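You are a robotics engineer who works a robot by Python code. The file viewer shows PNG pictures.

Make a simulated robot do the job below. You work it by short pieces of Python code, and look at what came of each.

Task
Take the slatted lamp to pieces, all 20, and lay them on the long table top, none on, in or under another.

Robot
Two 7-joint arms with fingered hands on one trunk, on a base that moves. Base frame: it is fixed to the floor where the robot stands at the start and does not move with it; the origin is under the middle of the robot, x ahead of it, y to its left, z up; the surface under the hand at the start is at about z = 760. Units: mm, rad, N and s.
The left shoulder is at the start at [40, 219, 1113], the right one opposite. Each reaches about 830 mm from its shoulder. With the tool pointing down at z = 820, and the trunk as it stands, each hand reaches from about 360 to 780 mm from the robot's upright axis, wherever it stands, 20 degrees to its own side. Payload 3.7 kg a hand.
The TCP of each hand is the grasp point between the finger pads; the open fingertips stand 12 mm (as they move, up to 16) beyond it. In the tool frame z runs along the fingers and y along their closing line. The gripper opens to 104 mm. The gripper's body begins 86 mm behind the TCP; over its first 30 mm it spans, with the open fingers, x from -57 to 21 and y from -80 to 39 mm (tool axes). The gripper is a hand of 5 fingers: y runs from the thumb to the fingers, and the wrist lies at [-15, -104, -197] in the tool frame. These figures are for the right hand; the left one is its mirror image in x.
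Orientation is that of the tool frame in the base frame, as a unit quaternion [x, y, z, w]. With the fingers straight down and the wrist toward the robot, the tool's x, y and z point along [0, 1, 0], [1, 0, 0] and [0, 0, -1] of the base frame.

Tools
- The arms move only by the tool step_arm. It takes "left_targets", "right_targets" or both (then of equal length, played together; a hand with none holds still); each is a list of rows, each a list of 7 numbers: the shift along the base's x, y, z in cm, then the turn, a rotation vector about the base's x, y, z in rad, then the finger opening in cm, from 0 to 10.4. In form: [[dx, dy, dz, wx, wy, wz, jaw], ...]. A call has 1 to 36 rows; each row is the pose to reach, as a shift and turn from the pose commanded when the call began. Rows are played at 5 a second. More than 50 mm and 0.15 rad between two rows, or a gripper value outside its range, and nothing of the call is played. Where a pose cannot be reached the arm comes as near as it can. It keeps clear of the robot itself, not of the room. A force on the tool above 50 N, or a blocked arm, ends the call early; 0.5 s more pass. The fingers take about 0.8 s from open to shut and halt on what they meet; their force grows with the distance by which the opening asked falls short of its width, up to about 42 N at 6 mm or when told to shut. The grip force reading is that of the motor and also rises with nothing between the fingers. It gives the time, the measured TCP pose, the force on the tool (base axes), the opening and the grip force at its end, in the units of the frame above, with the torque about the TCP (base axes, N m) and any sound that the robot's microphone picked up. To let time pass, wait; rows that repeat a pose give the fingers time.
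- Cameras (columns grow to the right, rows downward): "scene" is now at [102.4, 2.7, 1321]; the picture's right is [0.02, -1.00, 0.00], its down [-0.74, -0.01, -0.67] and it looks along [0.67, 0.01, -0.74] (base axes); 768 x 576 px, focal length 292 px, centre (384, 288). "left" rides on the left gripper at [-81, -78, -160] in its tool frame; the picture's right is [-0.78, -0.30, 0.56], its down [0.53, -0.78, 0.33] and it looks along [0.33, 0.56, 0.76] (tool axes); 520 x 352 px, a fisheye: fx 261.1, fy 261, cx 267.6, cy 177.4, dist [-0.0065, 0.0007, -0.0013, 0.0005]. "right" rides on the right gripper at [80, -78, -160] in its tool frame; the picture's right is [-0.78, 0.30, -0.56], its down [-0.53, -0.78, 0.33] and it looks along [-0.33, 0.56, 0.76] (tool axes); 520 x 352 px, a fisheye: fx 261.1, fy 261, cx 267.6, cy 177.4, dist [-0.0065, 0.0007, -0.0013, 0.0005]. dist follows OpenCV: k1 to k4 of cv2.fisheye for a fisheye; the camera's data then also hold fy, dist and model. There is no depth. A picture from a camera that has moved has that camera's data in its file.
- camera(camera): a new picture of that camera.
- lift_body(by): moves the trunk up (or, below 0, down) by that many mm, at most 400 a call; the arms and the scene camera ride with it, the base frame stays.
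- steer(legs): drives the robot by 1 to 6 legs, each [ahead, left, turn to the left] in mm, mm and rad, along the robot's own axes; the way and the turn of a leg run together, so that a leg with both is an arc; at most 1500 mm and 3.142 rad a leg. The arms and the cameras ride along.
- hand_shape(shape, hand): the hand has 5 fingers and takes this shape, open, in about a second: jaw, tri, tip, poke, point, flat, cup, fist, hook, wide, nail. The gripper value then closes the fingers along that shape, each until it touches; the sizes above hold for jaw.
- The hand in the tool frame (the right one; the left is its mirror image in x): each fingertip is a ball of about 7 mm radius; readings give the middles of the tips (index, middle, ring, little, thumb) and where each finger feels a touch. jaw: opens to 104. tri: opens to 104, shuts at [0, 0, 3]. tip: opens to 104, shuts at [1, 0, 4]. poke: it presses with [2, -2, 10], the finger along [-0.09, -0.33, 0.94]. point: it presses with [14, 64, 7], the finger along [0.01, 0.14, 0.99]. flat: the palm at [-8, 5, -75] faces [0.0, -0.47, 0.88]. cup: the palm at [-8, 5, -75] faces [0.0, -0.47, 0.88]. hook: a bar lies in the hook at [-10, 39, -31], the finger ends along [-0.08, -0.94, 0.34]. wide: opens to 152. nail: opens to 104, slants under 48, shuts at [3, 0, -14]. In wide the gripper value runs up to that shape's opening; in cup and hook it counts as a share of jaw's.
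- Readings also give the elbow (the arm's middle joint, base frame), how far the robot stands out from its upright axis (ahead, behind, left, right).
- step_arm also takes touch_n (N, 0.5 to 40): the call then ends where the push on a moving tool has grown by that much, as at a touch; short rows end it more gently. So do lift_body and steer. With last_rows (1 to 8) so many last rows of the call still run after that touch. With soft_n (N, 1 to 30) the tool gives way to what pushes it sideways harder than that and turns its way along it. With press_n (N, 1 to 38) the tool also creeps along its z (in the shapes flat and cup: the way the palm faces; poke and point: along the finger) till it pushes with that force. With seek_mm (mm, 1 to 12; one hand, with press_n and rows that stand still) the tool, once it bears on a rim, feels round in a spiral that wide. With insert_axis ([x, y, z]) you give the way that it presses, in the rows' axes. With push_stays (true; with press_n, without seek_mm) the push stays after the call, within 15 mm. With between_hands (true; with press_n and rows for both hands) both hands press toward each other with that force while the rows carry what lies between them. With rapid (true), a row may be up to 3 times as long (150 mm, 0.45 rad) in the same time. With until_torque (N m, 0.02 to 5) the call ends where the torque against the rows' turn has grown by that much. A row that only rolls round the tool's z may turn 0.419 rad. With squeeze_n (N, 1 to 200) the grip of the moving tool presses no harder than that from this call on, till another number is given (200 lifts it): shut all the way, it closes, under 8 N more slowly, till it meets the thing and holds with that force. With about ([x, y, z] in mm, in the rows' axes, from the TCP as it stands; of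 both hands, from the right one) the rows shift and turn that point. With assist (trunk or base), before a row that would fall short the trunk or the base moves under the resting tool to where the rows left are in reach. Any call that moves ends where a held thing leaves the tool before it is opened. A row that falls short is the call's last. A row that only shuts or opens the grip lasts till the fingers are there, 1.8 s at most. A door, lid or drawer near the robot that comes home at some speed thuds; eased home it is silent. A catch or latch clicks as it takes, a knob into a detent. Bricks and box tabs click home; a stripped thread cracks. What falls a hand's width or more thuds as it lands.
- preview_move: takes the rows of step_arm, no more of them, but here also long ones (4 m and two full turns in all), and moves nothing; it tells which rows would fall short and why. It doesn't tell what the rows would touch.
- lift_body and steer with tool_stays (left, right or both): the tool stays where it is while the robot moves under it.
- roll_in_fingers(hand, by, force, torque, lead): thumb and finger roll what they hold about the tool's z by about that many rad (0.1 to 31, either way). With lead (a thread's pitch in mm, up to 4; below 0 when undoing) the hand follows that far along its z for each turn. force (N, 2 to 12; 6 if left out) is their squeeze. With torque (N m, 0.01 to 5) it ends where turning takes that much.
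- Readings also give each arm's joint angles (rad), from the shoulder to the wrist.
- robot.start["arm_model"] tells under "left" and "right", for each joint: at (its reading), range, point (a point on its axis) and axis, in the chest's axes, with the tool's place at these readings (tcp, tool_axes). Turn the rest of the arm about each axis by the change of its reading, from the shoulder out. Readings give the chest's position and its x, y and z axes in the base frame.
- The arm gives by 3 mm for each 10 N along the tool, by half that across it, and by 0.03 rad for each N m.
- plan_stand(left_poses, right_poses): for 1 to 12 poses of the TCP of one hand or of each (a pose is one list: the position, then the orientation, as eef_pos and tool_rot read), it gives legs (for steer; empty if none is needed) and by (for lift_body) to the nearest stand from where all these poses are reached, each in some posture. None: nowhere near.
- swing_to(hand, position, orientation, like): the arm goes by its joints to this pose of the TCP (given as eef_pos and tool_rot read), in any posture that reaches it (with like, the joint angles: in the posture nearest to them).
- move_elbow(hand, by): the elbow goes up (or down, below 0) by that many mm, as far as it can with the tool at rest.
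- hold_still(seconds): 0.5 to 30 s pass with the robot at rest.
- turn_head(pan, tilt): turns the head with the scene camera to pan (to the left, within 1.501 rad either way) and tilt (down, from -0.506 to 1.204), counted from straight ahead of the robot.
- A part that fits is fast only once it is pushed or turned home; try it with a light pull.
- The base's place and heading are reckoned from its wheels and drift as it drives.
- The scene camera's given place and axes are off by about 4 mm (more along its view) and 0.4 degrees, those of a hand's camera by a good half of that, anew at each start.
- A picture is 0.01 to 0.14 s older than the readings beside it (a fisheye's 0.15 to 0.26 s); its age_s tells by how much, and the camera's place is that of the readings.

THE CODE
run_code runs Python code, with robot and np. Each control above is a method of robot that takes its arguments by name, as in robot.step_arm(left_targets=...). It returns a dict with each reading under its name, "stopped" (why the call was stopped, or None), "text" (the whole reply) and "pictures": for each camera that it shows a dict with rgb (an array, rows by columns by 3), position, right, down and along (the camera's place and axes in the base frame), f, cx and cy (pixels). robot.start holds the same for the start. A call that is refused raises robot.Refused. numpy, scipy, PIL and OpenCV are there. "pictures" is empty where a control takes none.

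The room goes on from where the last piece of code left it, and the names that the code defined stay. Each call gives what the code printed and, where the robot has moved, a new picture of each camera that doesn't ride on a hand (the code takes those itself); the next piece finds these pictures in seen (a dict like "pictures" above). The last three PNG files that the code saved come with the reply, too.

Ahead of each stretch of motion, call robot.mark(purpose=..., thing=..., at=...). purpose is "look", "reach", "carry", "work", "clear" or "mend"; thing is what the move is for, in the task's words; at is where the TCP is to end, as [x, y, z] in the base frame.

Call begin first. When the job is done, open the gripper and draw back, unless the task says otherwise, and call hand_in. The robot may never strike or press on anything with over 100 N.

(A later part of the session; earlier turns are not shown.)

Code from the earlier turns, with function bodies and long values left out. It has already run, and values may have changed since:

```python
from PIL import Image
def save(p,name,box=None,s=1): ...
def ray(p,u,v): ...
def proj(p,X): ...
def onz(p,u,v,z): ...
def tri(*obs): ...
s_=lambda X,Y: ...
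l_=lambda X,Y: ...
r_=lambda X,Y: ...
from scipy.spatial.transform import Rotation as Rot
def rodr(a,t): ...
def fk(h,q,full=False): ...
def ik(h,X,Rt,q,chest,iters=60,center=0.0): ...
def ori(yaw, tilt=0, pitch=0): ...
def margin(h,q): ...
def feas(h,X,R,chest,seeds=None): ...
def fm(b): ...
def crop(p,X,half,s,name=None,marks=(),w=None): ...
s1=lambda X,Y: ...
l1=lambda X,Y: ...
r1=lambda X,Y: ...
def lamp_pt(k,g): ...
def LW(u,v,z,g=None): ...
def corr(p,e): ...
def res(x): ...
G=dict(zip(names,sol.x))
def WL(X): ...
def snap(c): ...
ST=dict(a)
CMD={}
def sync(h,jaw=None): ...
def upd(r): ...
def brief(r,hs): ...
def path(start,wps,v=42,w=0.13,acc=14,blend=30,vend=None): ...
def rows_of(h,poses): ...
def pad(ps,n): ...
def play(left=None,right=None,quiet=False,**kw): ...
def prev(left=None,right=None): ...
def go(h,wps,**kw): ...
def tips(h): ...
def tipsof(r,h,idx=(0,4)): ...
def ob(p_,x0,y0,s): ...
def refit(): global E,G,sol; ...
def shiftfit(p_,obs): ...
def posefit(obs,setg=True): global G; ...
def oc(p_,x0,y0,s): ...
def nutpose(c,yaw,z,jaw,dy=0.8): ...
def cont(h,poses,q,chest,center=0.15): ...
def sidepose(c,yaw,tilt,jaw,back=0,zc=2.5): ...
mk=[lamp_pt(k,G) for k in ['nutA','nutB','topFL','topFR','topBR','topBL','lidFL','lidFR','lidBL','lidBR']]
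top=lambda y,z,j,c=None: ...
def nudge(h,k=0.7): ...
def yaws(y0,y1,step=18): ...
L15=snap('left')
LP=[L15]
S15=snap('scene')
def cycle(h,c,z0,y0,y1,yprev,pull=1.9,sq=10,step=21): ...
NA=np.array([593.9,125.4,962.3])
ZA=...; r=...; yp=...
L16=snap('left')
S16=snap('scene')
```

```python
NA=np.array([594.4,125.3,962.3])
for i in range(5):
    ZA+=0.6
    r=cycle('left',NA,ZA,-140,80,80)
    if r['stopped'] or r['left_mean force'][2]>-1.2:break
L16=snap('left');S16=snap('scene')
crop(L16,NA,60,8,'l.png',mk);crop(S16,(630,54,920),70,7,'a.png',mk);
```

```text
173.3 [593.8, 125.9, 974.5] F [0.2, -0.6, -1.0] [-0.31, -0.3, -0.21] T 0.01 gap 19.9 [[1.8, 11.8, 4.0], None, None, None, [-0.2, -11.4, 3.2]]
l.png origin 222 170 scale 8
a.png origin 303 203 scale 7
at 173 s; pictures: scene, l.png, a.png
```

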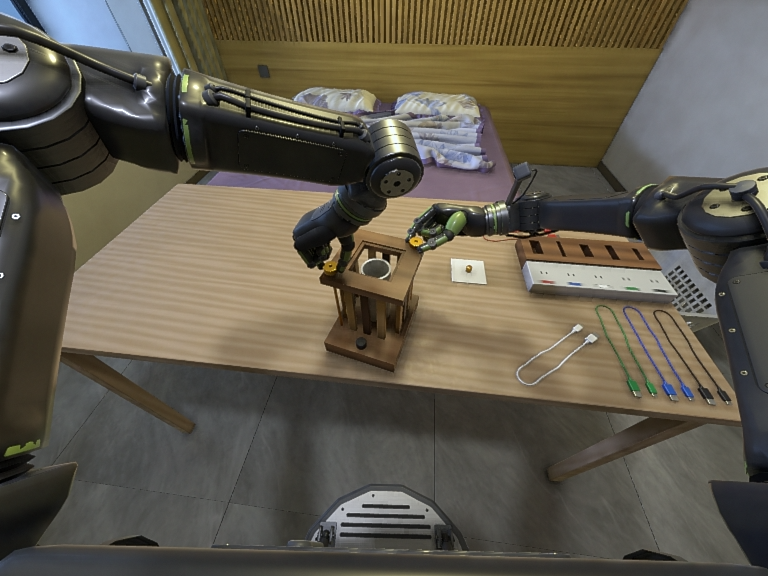

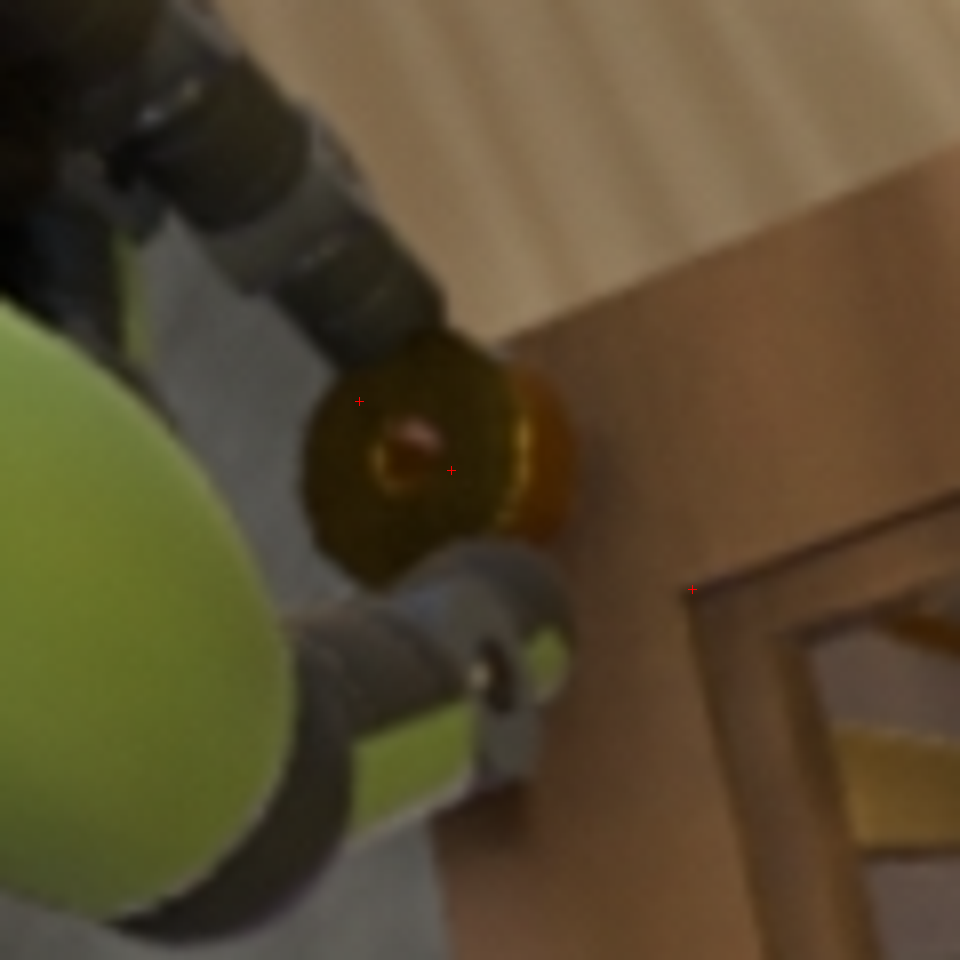

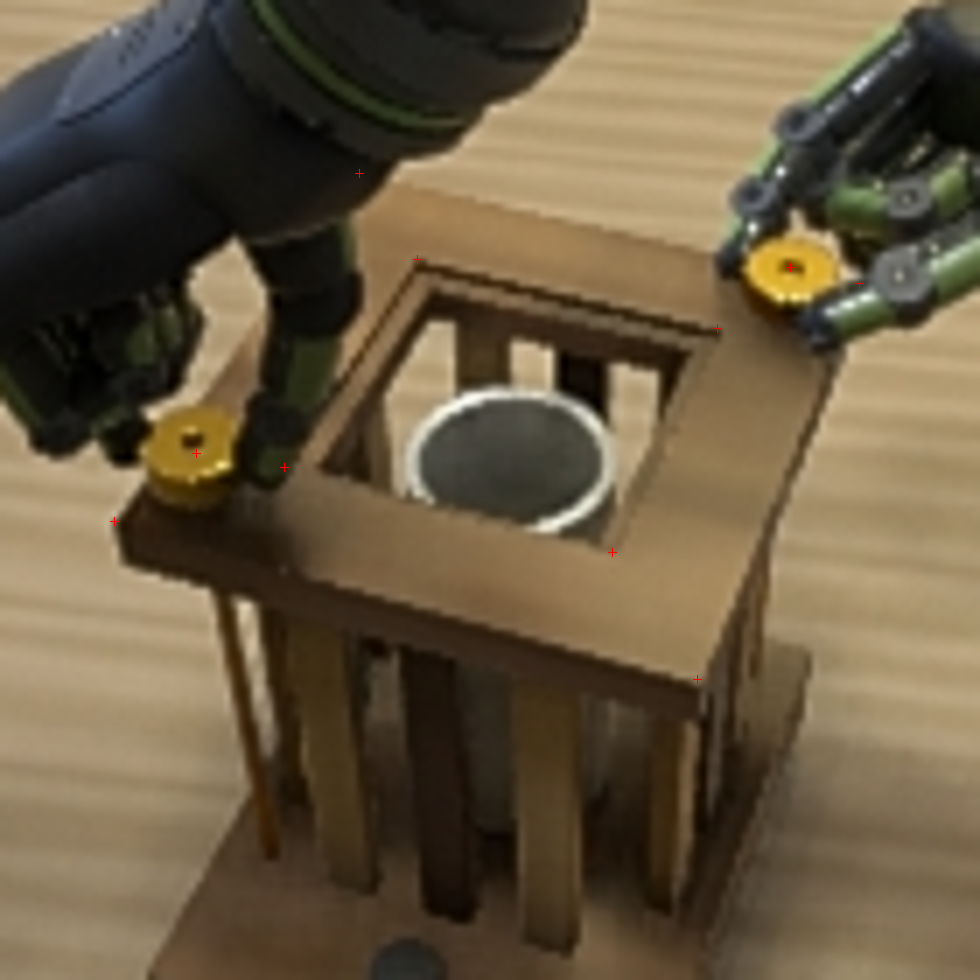

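```python
robot.mark(purpose='carry',thing='brass nut, near left',at=[830,205,773])
p0,R_,_=CMD['left']
r=play(left=go('left',[(p0+[0,0,18],None,0)],v=8),touch_n=3)
if not r['stopped']:
    ps=go('left',[(p0+[15,25,40],ori(65),0),((790,205,960),ori(20),0),((830,205,860),ori(10),0),((830,205,784),ori(10),0)])
    prev(left=ps)
    r=play(left=ps)
    r=play(left=go('left',[((830,205,765),None,0)],v=4),touch_n=2.5)
L16=snap('left');S16=snap('scene')
crop(L16,ST['left_eef_pos'],60,8,'l.png');crop(S16,(630,54,920),70,7,'a.png',mk);
```

```text
t 174.5 stopped None
  left pos [595.2, 125.5, 991.2] err [ 0.8  0.2 -1. ] aerr [-0.  -0.1 -0.1] F [-0.4, -1.2, -1.1] T [-0.01, -0.01, -0.01] gap 20.3 gf 9.8
   tips [-0.3, 16.2, 4.2] [0.7, -17.8, 3.1] q [2.096, 0.197, -1.986, 1.607, 1.777, -1.854, 2.623] elbow [445.5, 288.4, 1263.3]
  > left_touch: [[1.0, 12.4, 3.8], -, -, -, [0.5, -12.7, 2.7]]
  > right_touch: [[-0.1, 12.2, 5.2], -, -, -, [-0.6, -12.0, 3.5]]
  > left joints allow a turn about the tool's z of: [5.236, -0.873]
preview 15 rows: every row is in reach
left fingertips at the last pose, as now bent (base frame): [[845.0, 209.0, 779.0], [825.0, 214.0, 841.0], [821.0, 230.0, 849.0], [818.0, 242.0, 854.0], [812.0, 204.0, 780.0]]
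t 178.7 stopped None
  left pos [829.7, 205.5, 783.3] err [-0.3  0.5 -0.7] aerr [-0.2 -0.   0.1] F [0.0, 0.5, 0.1] T [0.03, 0.03, -0.01] gap 20.3 gf 9.7
   tips [-0.3, 16.2, 4.2] [-0.3, -16.3, 3.2] q [1.546, 0.305, -2.087, 0.892, 1.278, -0.728, 1.084] elbow [476.1, 323.4, 1096.7]
  > left_touch: [[0.2, 12.0, 4.0], -, -, -, [0.1, -11.1, 2.8]]
  > right_touch: [[1.4, 12.3, 4.1], -, -, -, [1.3, -12.4, 3.5]]
  > left joints allow a turn about the tool's z of: [0.524, -0.698]
t 180.1 stopped stopped in row 4 (left hand): the force on the tool changed by as much as was asked; the commanded pose now lies on the row's line, as far along as the tool got
  left pos [829.5, 204.7, 774.6] err [-0.5 -0.3  9.6] aerr [-0.2 -0.   0.1] F [-1.1, 0.1, 0.7] T [-0.06, -0.01, 0.01] gap 20.3 gf 10.0
   tips [-0.3, 16.2, 4.2] [-0.3, -16.3, 3.2] q [1.525, 0.298, -2.082, 0.876, 1.264, -0.721, 1.087] elbow [474.8, 321.0, 1089.3]
  > left_touch: [[0.1, 11.2, 3.4], -, -, -, [-0.7, -11.9, 2.9]]
  > right_touch: [[2.1, 11.2, 3.5], -, -, -, [2.1, -12.5, 3.0]]
  > left joints allow a turn about the tool's z of: [0.349, -0.698]
  > stopped in row 4 (left hand): the force on the tool changed by as much as was asked; the commanded pose now lies on the row's line, as far along as the tool got
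l.png origin 216 166 scale 8
a.png origin 303 204 scale 7
at 180 s; pictures: scene, l.png, a.png
```

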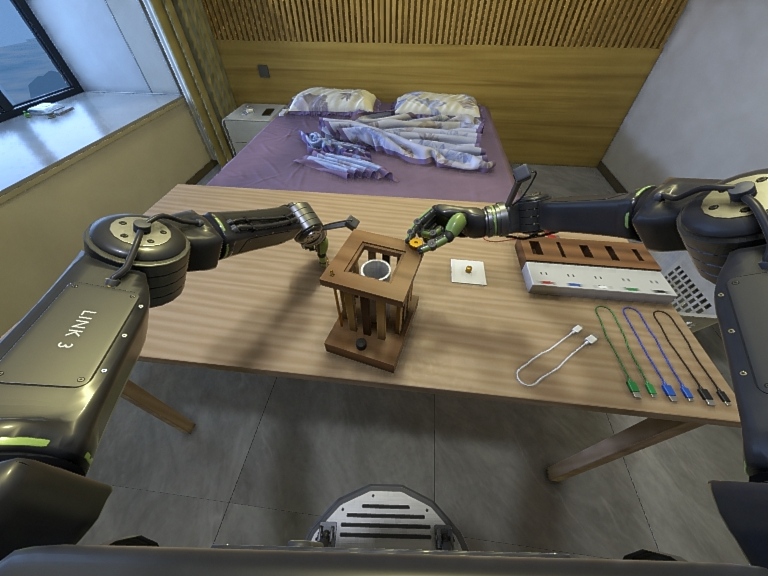

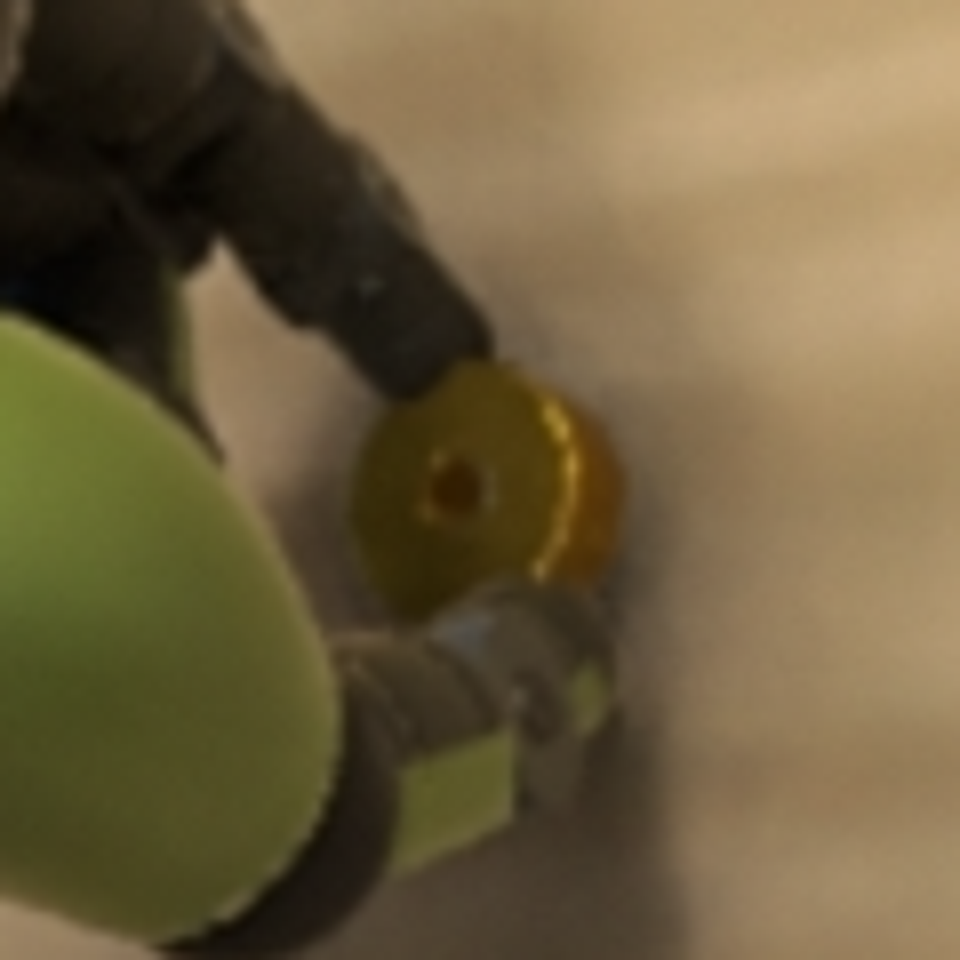

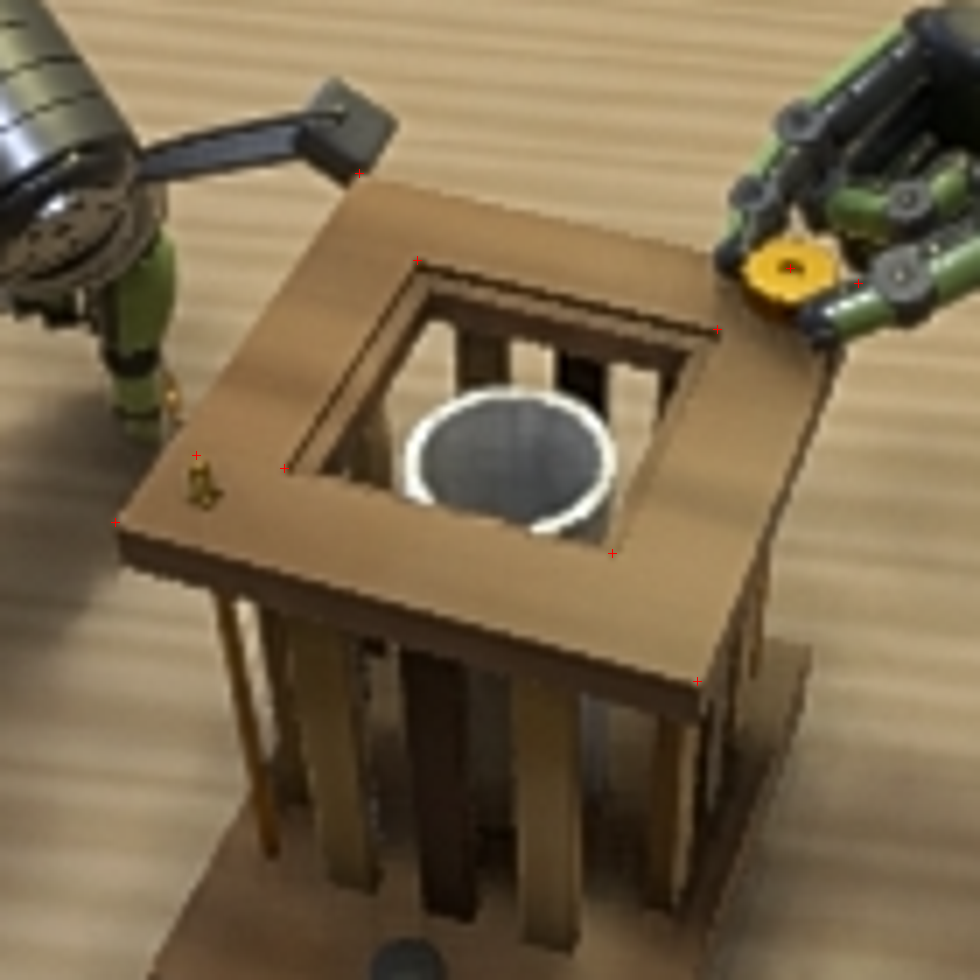

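```python
TZ=761.0
def hand_spheres(h,jaw):
    g=jaw/2
    S=[(0,g+6,3,7.5),(0,g+14,-10,9),(-2,g*0.7+26,-32,10),(-7,34,-70,13),(0,-g-6,3,7.5),(0,-g-17,-10,10),(0,-g*0.7-32,-32,12),(0,-48,-68,23),
       (9,10,-30,10),(27,10,-37,10),(44,8,-45,10),(9,33,-45,10),(28,31,-50,10),(46,27,-58,10),(15,0,-92,42),(15,-40,-130,42),(15,-75,-165,45),(15,-104,-197,58),(-85,-85,-169,24),(-45,-90,-180,15)]
    S=np.array(S,float)
    if h=='right':S[:,0]*=-1
    return S
def lampbox(u0,u1,v0,v1,z0,z1):return dict(c=LW((u0+u1)/2,(v0+v1)/2,(z0+z1)/2),h=np.array([abs(u1-u0),abs(v1-v0),z1-z0])/2,R=Rot.from_euler('z',G['yaw'],degrees=True).as_matrix())
def wbox(c,h,yaw=0):return dict(c=np.array(c,float),h=np.array(h,float),R=Rot.from_euler('z',yaw,degrees=True).as_matrix())
def bdist(b,X):
    d=np.abs((X-b['c'])@b['R'])-b['h'];return np.linalg.norm(np.maximum(d,0),axis=1)+np.minimum(d.max(1),0)
def clear(h,ps,obs,held=None,skip=(),q=None,show=True,arm=True):
    out={};q=np.array(ST[h+'_joint angles'] if q is None else q);chest=np.array(ST['chest position']);mm=9;me=0
    for i,(p_,R,j) in enumerate(ps):
        S=hand_spheres(h,max(j,6));C=p_+S[:,:3]@R.T;rad=S[:,3].copy();ids=list(range(len(S)))
        for k in skip:rad[k]=-99
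        if arm:
            q,e,an,pp=ik(h,p_,R,q,chest,center=0.03);mm=min(mm,margin(h,q));me=max(me,e)
            C=np.vstack([C]+[pp[3]+(pp[5]-pp[3])*t for t in (0,.25,.5,.75)]);rad=np.r_[rad,65,55,50,50];ids+=['arm']*4
        if held is not None:
            C=np.vstack([C,p_+held[:,:3]@R.T]);rad=np.r_[rad,held[:,3]];ids+=['held']*len(held)
        for nme,b in obs.items():
            d=bdist(b,C)-rad;k=d.argmin()
            if nme not in out or d[k]<out[nme][0]:out[nme]=(round(float(d[k]),1),i,ids[k])
    if show:print('clear',len(ps),sorted([(v,k) for k,v in out.items()],key=lambda t:t[0][0])[:6],'jm',round(mm,2),'ikerr',round(me,1))
    return out,q
TABLE=wbox((850,130,TZ-20),(345,770,20),-5.4)
def lamp_obs():return dict(table=TABLE,base=lampbox(-111,77,-77,77,TZ,793),cage=lampbox(-77,77,-77,77,793,954.5),nutB=lampbox(48,72,-72,-48,954,969),rodA=lampbox(-63,-57,57,63,954,964))
p0,R_,_=CMD['left']
FY=G['yaw'];FG=LW(-57.6,0,948.5)
ps1=[(p0+[0,0,0.5],R_,38)]+path((p0+[0,0,0.5],R_,38),[(p0+[0,8,50],None,50),((770,245,960),ori(0),80),(LW(-40,50,1020),ori(FY),104),(FG+[0,0,60],ori(FY),104)])
clear('left',ps1,lamp_obs());prev(left=ps1)
```

```text
clear 15 [((3.6, 0, 0), 'table'), ((8.3, 0, 18), 'cage'), ((41.0, 10, 4), 'rodA'), ((69.3, 14, 0), 'nutB'), ((99.1, 0, 7), 'base')] jm 0.46 ikerr 0.0
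preview 15 rows: every row is in reach
left fingertips at the last pose, as now bent (base frame): [[592.0, 65.0, 1004.0], [577.0, 78.0, 1066.0], [581.0, 95.0, 1074.0], [584.0, 106.0, 1079.0], [561.0, 75.0, 1005.0]]
at 180 s; pictures: scene
```

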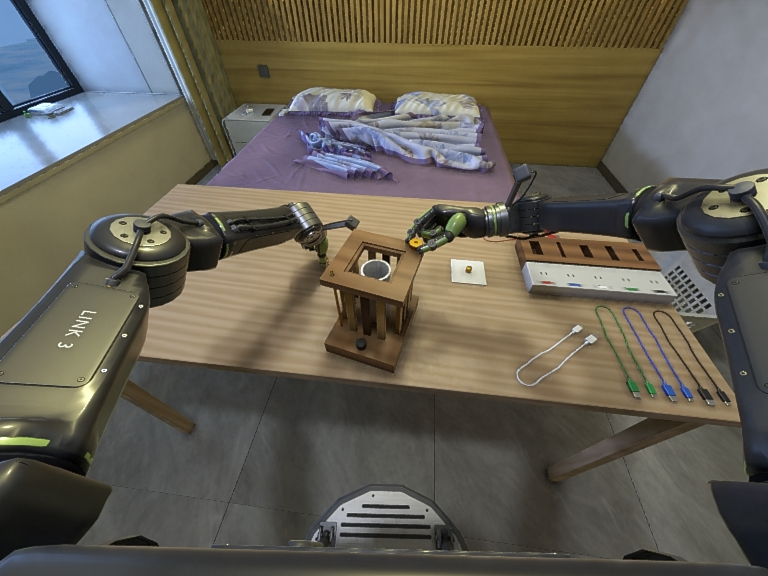

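```python
robot.mark(purpose='clear',thing='brass nut, near left',at=[690,270,1000])
ps1=[(p0+[0,0,0.5],R_,38)]+path((p0+[0,0,0.5],R_,38),[(p0+[3,10,55],None,50),((780,250,940),ori(0),80),((690,270,1000),ori(-10),104)])
clear('left',ps1,lamp_obs())
r=play(left=ps1,quiet=True)
NB=np.array([669.6,-26.1,962.3])
p0,R_,_=CMD['right']
ps=[(p0,R_,42)]+path((p0,R_,42),[((NB[0],NB[1],966),ori(-10,68),44),((NB[0],NB[1],971),ori(-20,35),44),((NB[0],NB[1],971),ori(-40,0),44),top(-95,969,42,NB)],w=0.14)
o=lamp_obs();del o['nutB']
clear('right',ps,o);prev(right=ps+[top(y,969,0,NB) for y in range(-90,46,15)]);
```

```text
clear 11 [((3.6, 0, 0), 'table'), ((8.3, 0, 18), 'cage'), ((76.3, 0, 'arm'), 'rodA'), ((99.1, 0, 7), 'base'), ((122.5, 0, 18), 'nutB')] jm 0.64 ikerr 0.0
clear 26 [((-0.2, 0, 0), 'cage'), ((112.3, 20, 6), 'rodA'), ((136.4, 0, 10), 'base'), ((163.8, 0, 10), 'table')] jm 0.03 ikerr 0.0
preview 36 rows: every row is in reach
right fingertips at the last pose, as now bent (base frame): [[679.0, -14.0, 965.0], [673.0, -33.0, 1027.0], [684.0, -46.0, 1034.0], [692.0, -55.0, 1040.0], [655.0, -37.0, 966.0]]
at 184 s; pictures: scene
```

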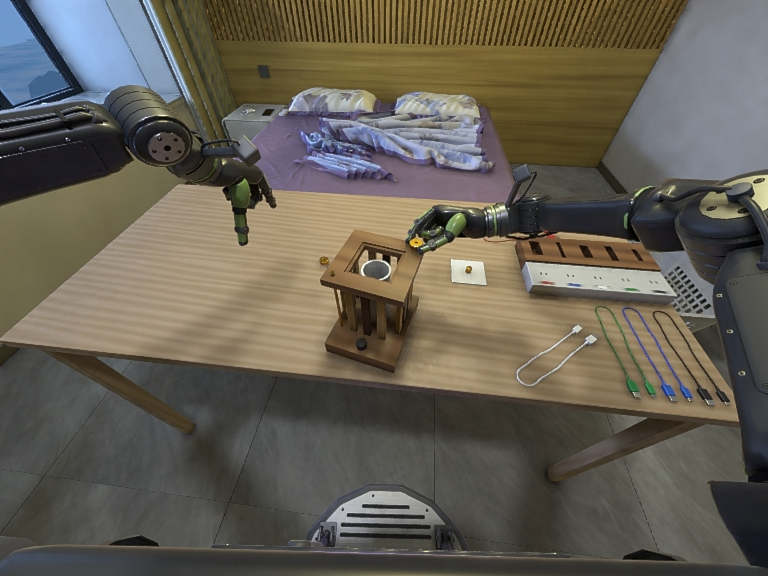

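```python
robot.mark(purpose='work',thing='brass nut, far right',at=[NB[0],NB[1],969])
ps=[(p0,R_,42)]+path((p0,R_,42),[((NB[0],NB[1],976),ori(15,70),46),((NB[0],NB[1],980),ori(-12,66),46),((NB[0],NB[1],980),ori(-20,35),46),((NB[0],NB[1],976),ori(-40,0),44),top(-95,968.6,40,NB)],w=0.14)
r=play(right=ps+[ps[-1]]*2)
R17=snap('right');S17=snap('scene')
crop(R17,NB,60,8,'r.png',mk+tips('right'));crop(S17,(630,54,920),70,7,'a.png',mk);
```

```text
t 191.1 stopped None
  right pos [670.2, -26.1, 968.3] err [ 0.6 -0.  -0.3] aerr [-0.3  0.2  0.2] F [0.1, -0.4, 0.7] T [-0.06, 0.0, 0.0] gap 39.1 gf 0.1
   tips [-0.1, 27.0, 4.4] [0.1, -28.0, 3.3] q [1.84, -0.099, -1.904, 0.901, -1.496, 2.016, -0.618] elbow [472.5, -145.8, 1189.8]
  > left_mean force: [0.1, 0.11, -0.06]
  > right_mean force: [-0.01, 0.1, 0.02]
  > right joints allow a turn about the tool's z of: [0.349, -2.443]
r.png origin 197 164 scale 8
a.png origin 304 203 scale 7
at 191 s; pictures: scene, r.png, a.png
```

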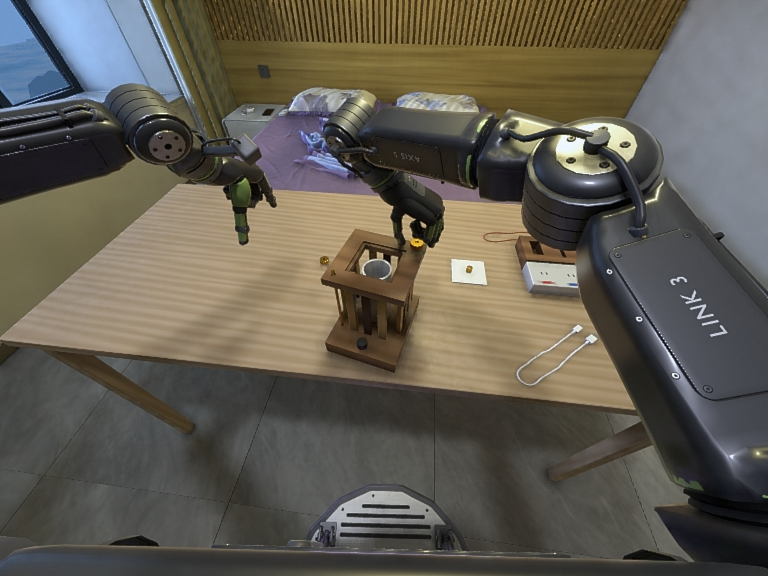

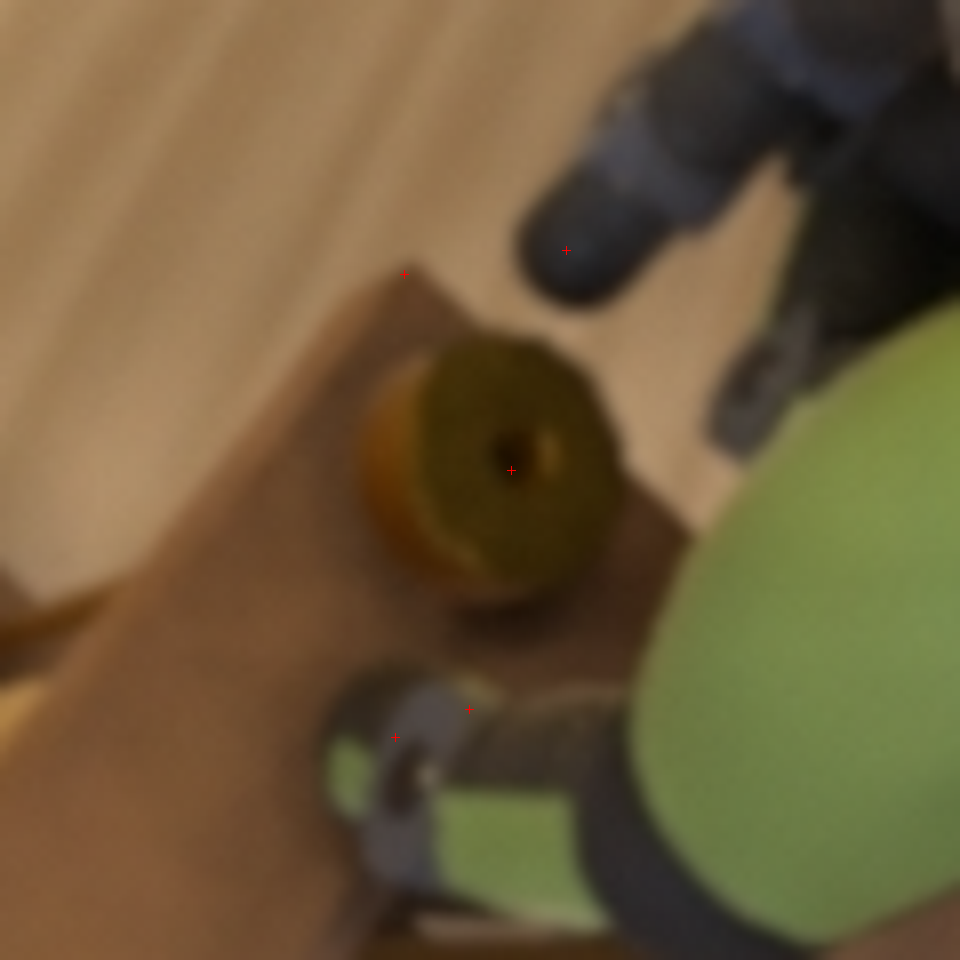

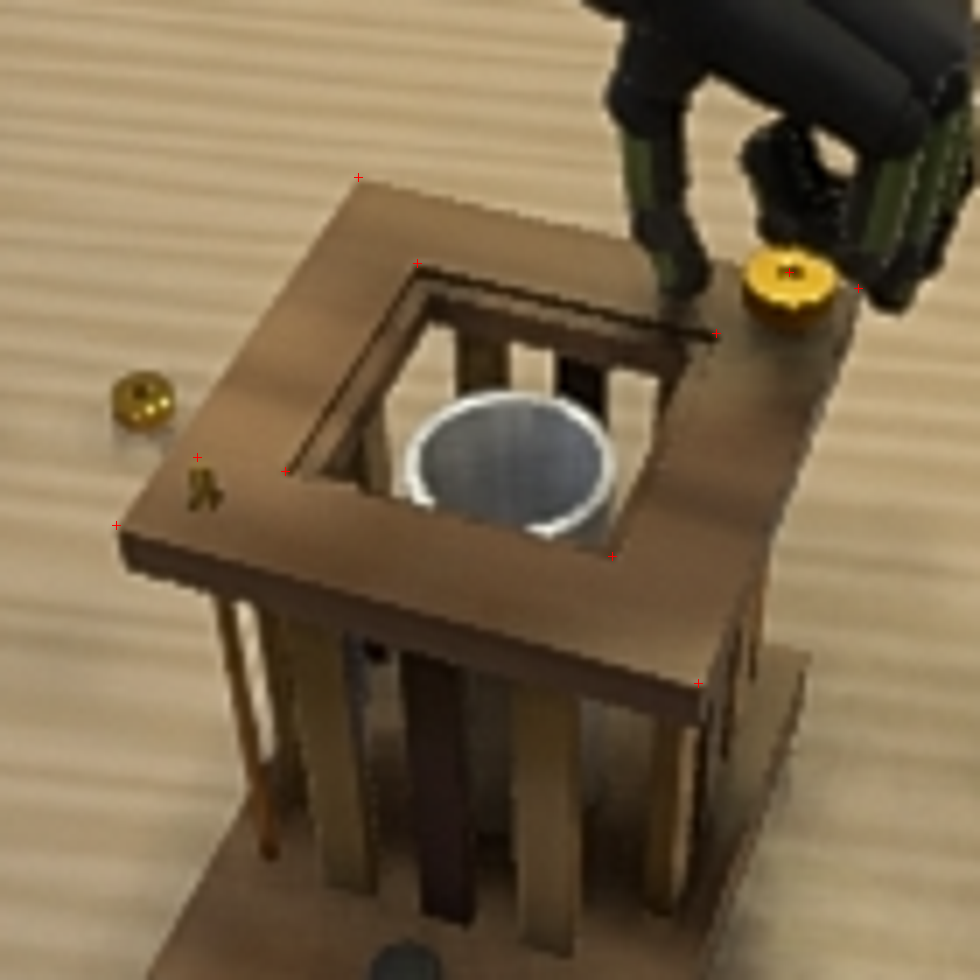

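```python
NB=np.array([669.5,-26.7,962.3]);nudge('right',0.6);ZB=968.3
r=play(right=[top(-93,ZB,30,NB),top(-93,ZB,0,NB)]+[top(y,ZB,0,NB) for y in yaws(-93,42,20)]+[top(42,ZB,0,NB)]*2,squeeze_n=10)
def cycle2(h,c,z0,y0,y1,yprev,pull=0,sq=10,step=21):
    p0,R_,_=CMD[h]
    yb=yaws(yprev,y0,step);yf=yaws(y0,y1,step)
    rows=[(p0,R_,38)]+[top(y,z0,38 if i<len(yb)-2 else 32,c) for i,y in enumerate(yb)]+[top(y0,z0,0,c)]
    rows+=[top(y,z0+(pull if i==len(yf)-1 else 0),0,c) for i,y in enumerate(yf)]
    if pull: rows+=[top(y1,z0+pull,0,c)]*2
    r=play(**{h:rows},squeeze_n=sq,quiet=True)
    print(r['t'],r[h+'_eef_pos'],'F',r[h+'_contact_force'],r.get(h+'_mean force'),'T',r[h+'_wrist_torque'][2],'gap',r[h+'_finger_gap'],r.get(h+'_touch'))
    return r
def both(r,h):
    t=r.get(h+'_touch');return bool(t and t[0] and t[4])
for i in range(3):
    if r['stopped'] or not both(r,'right'):break
    ZB+=0.3;r=cycle2('right',NB,ZB,-90,42,42)
R17=snap('right');S17=snap('scene')
crop(R17,NB,60,8,'r.png',mk+tips('right'));crop(S17,(630,54,920),70,7,'a.png',mk);
```

```text
t 194.4 stopped None
  right pos [670.1, -27.0, 970.3] err [ 0.6 -0.3  2. ] aerr [-0.1 -0.6  0.4] F [5.0, 0.5, 0.4] T [0.01, -0.01, -0.02] gap 16.8 gf 10.0
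   tips [-0.4, 15.4, 4.9] [0.0, -17.6, 2.6] q [1.857, 0.578, -1.789, 1.662, -1.587, 0.878, -2.74] elbow [433.6, -349.7, 1188.3]
  > left_mean force: [-0.19, 0.03, 0.03]
  > right_mean force: [3.96, 0.39, 0.02]
  > right_touch: [[1.4, 11.3, 4.8], -, -, -, [-0.2, -11.6, 3.8]]
  > right joints allow a turn about the tool's z of: [2.793, 0.0]
201.6 [669.8, -27.2, 969.8] F [1.1, -2.8, -0.3] None T -0.02 gap 21.0 [[1.3, 11.3, 3.4], None, None, None, [0.3, -12.6, 2.5]]
208.1 [669.8, -27.4, 970.5] F [2.7, -1.4, 0.0] None T -0.05 gap 19.9 [[1.1, 12.6, 3.0], None, None, None, [-0.4, -12.1, 3.4]]
213.9 [669.8, -27.0, 970.5] F [1.9, -1.6, 0.2] None T -0.03 gap 21.2 [[0.9, 12.0, 3.7], None, None, None, [0.1, -11.4, 1.9]]
r.png origin 197 162 scale 8
a.png origin 304 203 scale 7
at 214 s; pictures: scene, r.png, a.png
```

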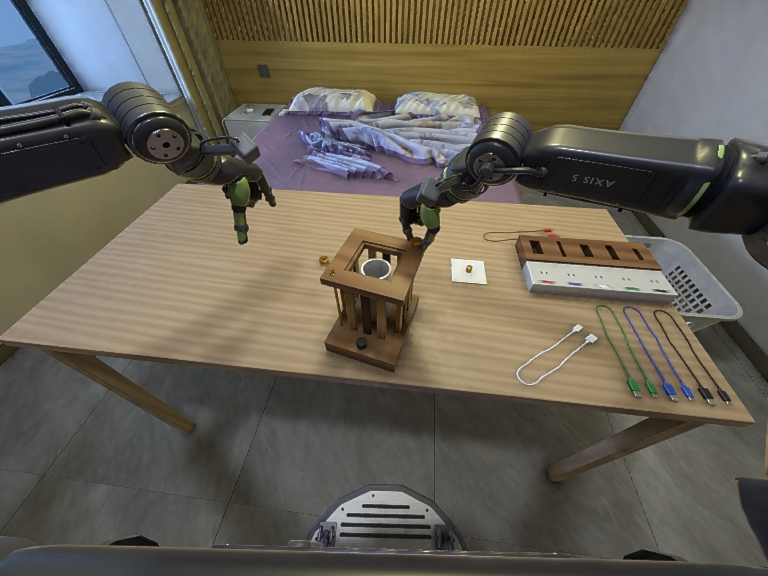

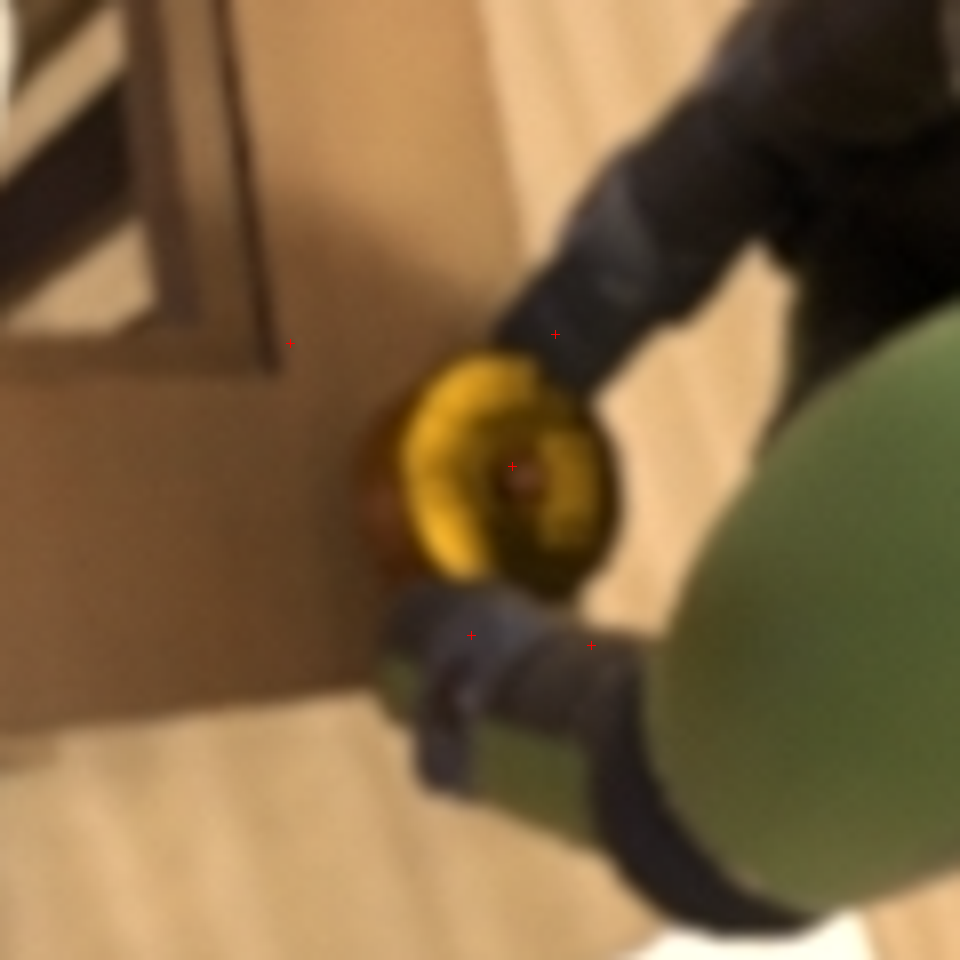

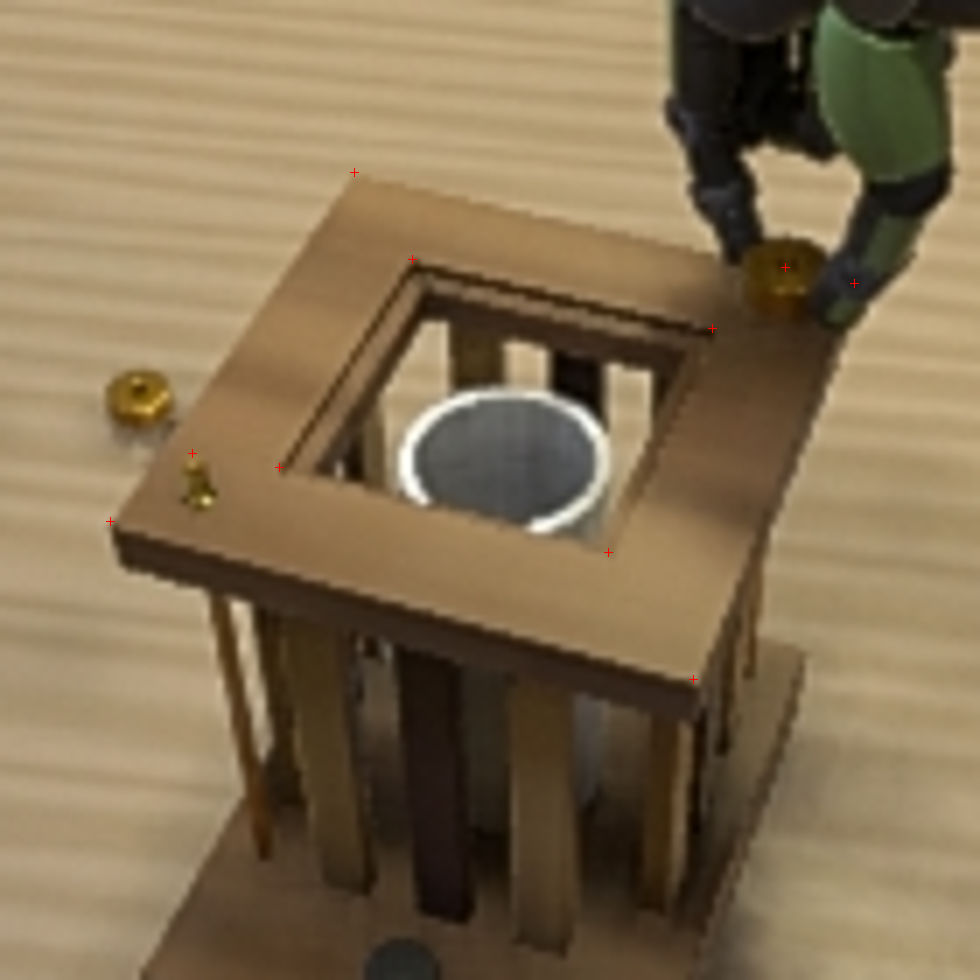

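```python
NB=np.array([669.8,-27.0,962.3]);nB=4
for i in range(10):
    ZB+=0.33;nB+=1;pull=1.9 if nB>=10 else 0
    r=cycle2('right',NB,ZB,-90,42,42,pull=pull)
    if r['stopped'] or not both(r,'right'):break
    if pull and r['right_mean force'][2]>-1.1:break
print(nB,ZB)
R17=snap('right');S17=snap('scene')
crop(R17,NB,60,8,'r.png',mk+tips('right'));crop(S17,(630,54,920),70,7,'a.png',mk);
```

```text
219.8 [670.0, -27.5, 970.5] F [2.5, 0.8, -0.3] None T -0.04 gap 19.9 [[1.6, 12.2, 4.1], None, None, None, [-1.4, -12.0, 1.9]]
225.4 [669.8, -27.0, 970.7] F [1.0, 0.0, -0.2] None T 0.0 gap 20.2 [[0.8, 11.7, 3.8], None, None, None, [-0.8, -11.2, 3.5]]
231.4 [669.9, -26.1, 971.7] F [0.8, 0.5, -0.4] None T -0.08 gap 21.8 [[0.7, 13.4, 3.9], None, None, None, [-1.2, -12.2, 3.0]]
237.6 [668.9, -26.2, 971.2] F [1.8, -0.5, -0.1] None T -0.02 gap 18.7 [[2.1, 13.1, 3.6], None, None, None, [-0.5, -11.7, 3.0]]
243.6 [668.5, -26.3, 971.5] F [1.1, -1.0, 0.8] None T -0.01 gap 20.0 [[1.2, 12.9, 3.7], None, None, None, [-0.8, -11.7, 2.3]]
249.8 [670.1, -26.9, 971.2] F [3.6, -0.4, -2.3] [2.45, -0.33, -2.39] T 0.0 gap 22.0 [[1.0, 13.8, 4.4], None, None, None, [-0.3, -12.1, 1.9]]
257.0 [669.0, -26.5, 972.9] F [0.1, -0.1, -0.4] [0.12, -0.17, -0.11] T 0.04 gap 20.8 [[1.4, 12.7, 4.0], None, None, None, [-1.0, -10.7, 3.2]]
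11 971.5100000000001
r.png origin 196 166 scale 8
a.png origin 304 204 scale 7
at 257 s; pictures: scene, r.png, a.png
```

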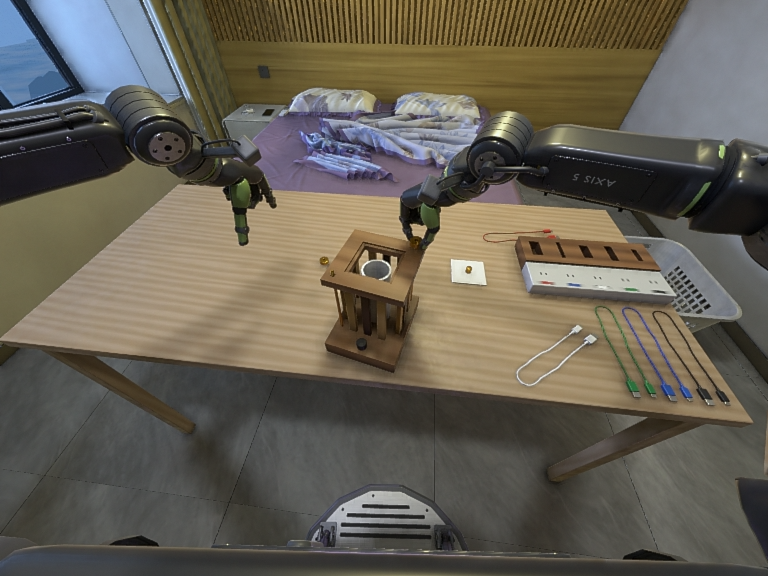

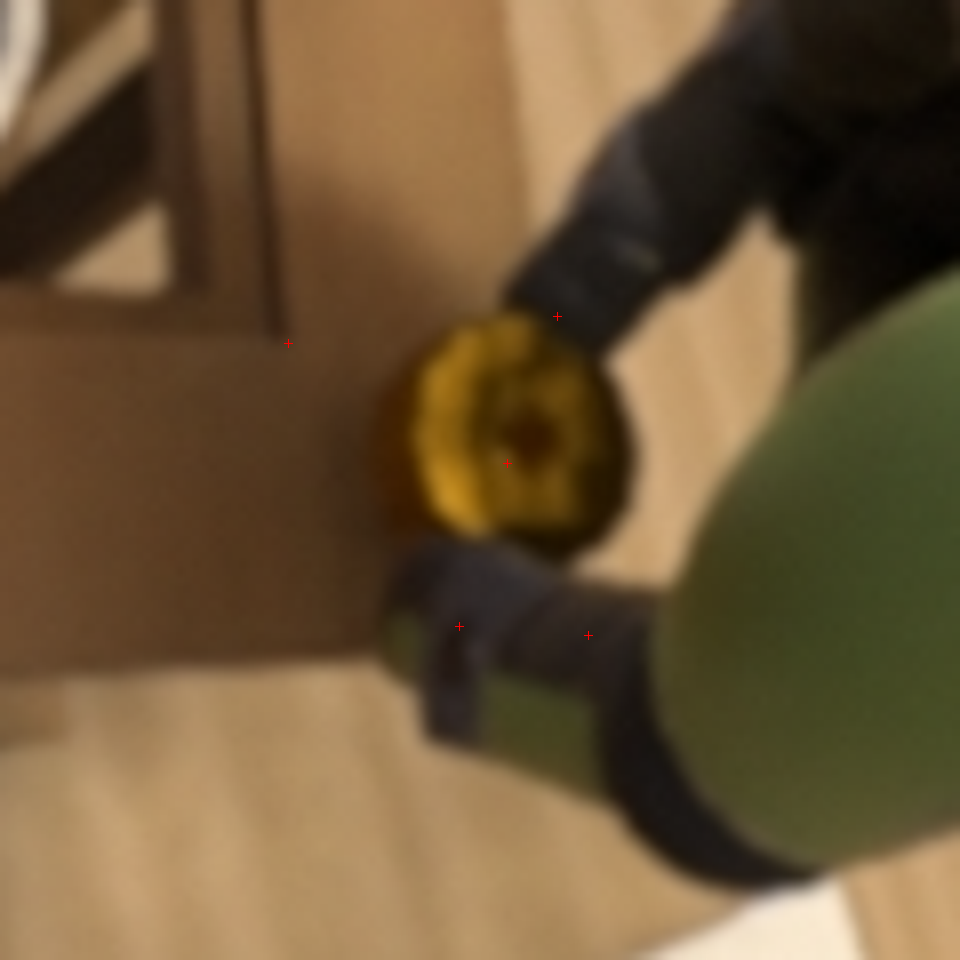

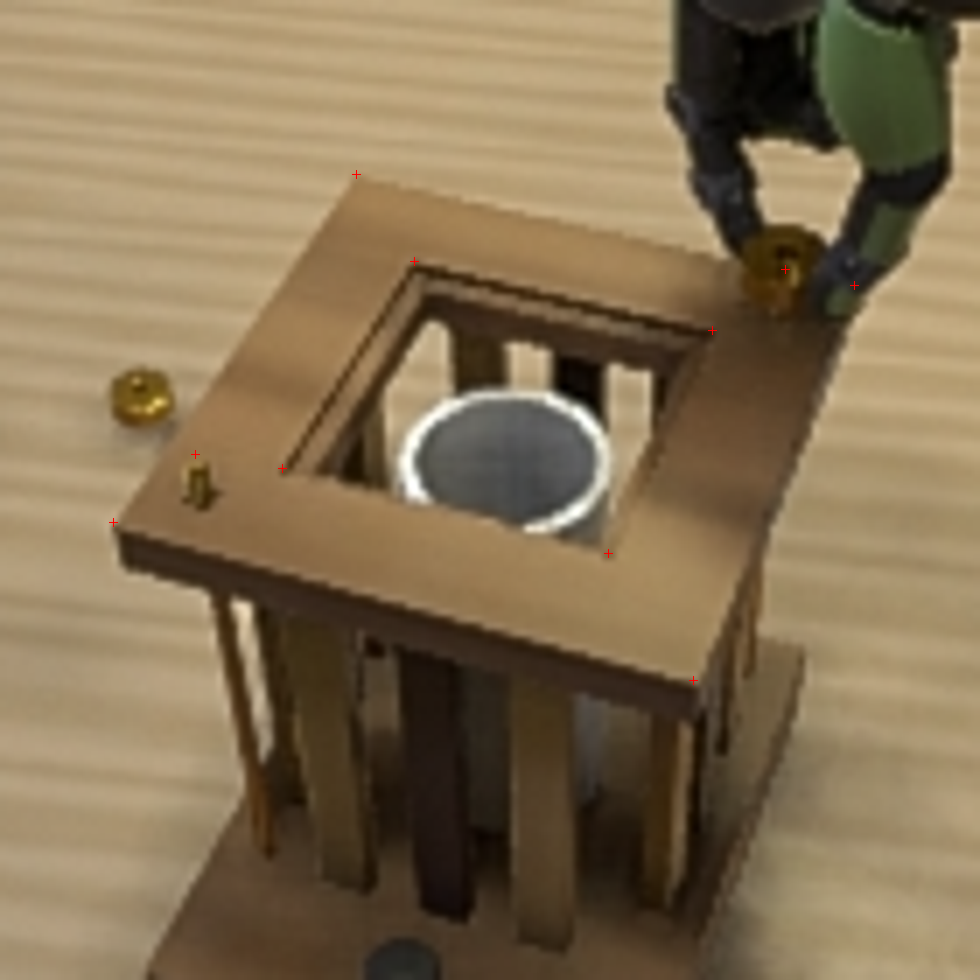

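```python
robot.mark(purpose='carry',thing='brass nut, far right',at=[690,-215,774])
p0,R_,_=CMD['right']
r=play(right=go('right',[(p0+[0,0,18],None,0)],v=8),touch_n=3,quiet=True)
DOCK=wbox((815,-560,785),(115,230,26),-8)
if not r['stopped']:
    ps=go('right',[(p0+[2,-25,34],ori(34),0),((690,-205,970),ori(0),0),((690,-215,860),ori(-5),0),((690,-215,783),ori(-5),0)])
    clear('right',ps,dict(lamp_obs(),dock=DOCK));prev(right=ps)
    r=play(right=ps)
    r=play(right=go('right',[((690,-215,766),None,0)],v=4),touch_n=2.5)
R17=snap('right');S17=snap('scene')
crop(R17,ST['right_eef_pos'],60,8,'r.png');crop(S17,(630,54,920),70,7,'a.png',mk);
```

```text
clear 13 [((11.5, 12, 0), 'table'), ((16.8, 0, 0), 'nutB'), ((31.3, 0, 0), 'cage'), ((54.2, 12, 13), 'dock'), ((154.4, 12, 7), 'base'), ((166.2, 0, 1), 'rodA')] jm 0.28 ikerr 0.0
preview 13 rows: every row is in reach
right fingertips at the last pose, as now bent (base frame): [[707.0, -216.0, 779.0], [687.0, -223.0, 842.0], [682.0, -239.0, 848.0], [680.0, -251.0, 853.0], [672.0, -213.0, 780.0]]
t 261.8 stopped None
  right pos [689.3, -214.4, 784.2] err [-0.7  0.6  1.2] aerr [0.  0.  0.1] F [-0.7, -1.0, 0.3] T [0.01, 0.0, 0.06] gap 20.4 gf 9.9
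   tips [0.5, 17.1, 3.8] [-0.5, -17.2, 3.2] q [1.592, 0.812, -2.026, 1.693, -2.323, 0.864, -1.772] elbow [401.4, -414.9, 1106.2]
  > right_touch: [[1.2, 12.6, 4.2], -, -, -, [-0.5, -11.4, 2.6]]
  > right joints allow a turn about the tool's z of: [2.269, -0.524]
t 263.3 stopped stopped in row 5 (right hand): the force on the tool changed by as much as was asked; the commanded pose now lies on the row's line, as far along as the tool got
  right pos [690.0, -213.6, 774.3] err [0.  1.4 8.3] aerr [ 0.1 -0.1  0.1] F [-0.4, -0.7, -0.1] T [0.01, 0.01, 0.0] gap 20.4 gf 9.9
   tips [0.5, 17.1, 3.8] [-0.5, -17.2, 3.2] q [1.567, 0.805, -2.026, 1.677, -2.346, 0.852, -1.758] elbow [401.7, -409.5, 1102.6]
  > right_touch: [[0.9, 12.9, 3.6], -, -, -, [-1.5, -10.6, 2.4]]
  > right joints allow a turn about the tool's z of: [2.269, -0.524]
  > stopped in row 5 (right hand): the force on the tool changed by as much as was asked; the commanded pose now lies on the row's line, as far along as the tool got
r.png origin 204 162 scale 8
a.png origin 304 203 scale 7
at 263 s; pictures: scene, r.png, a.png
```

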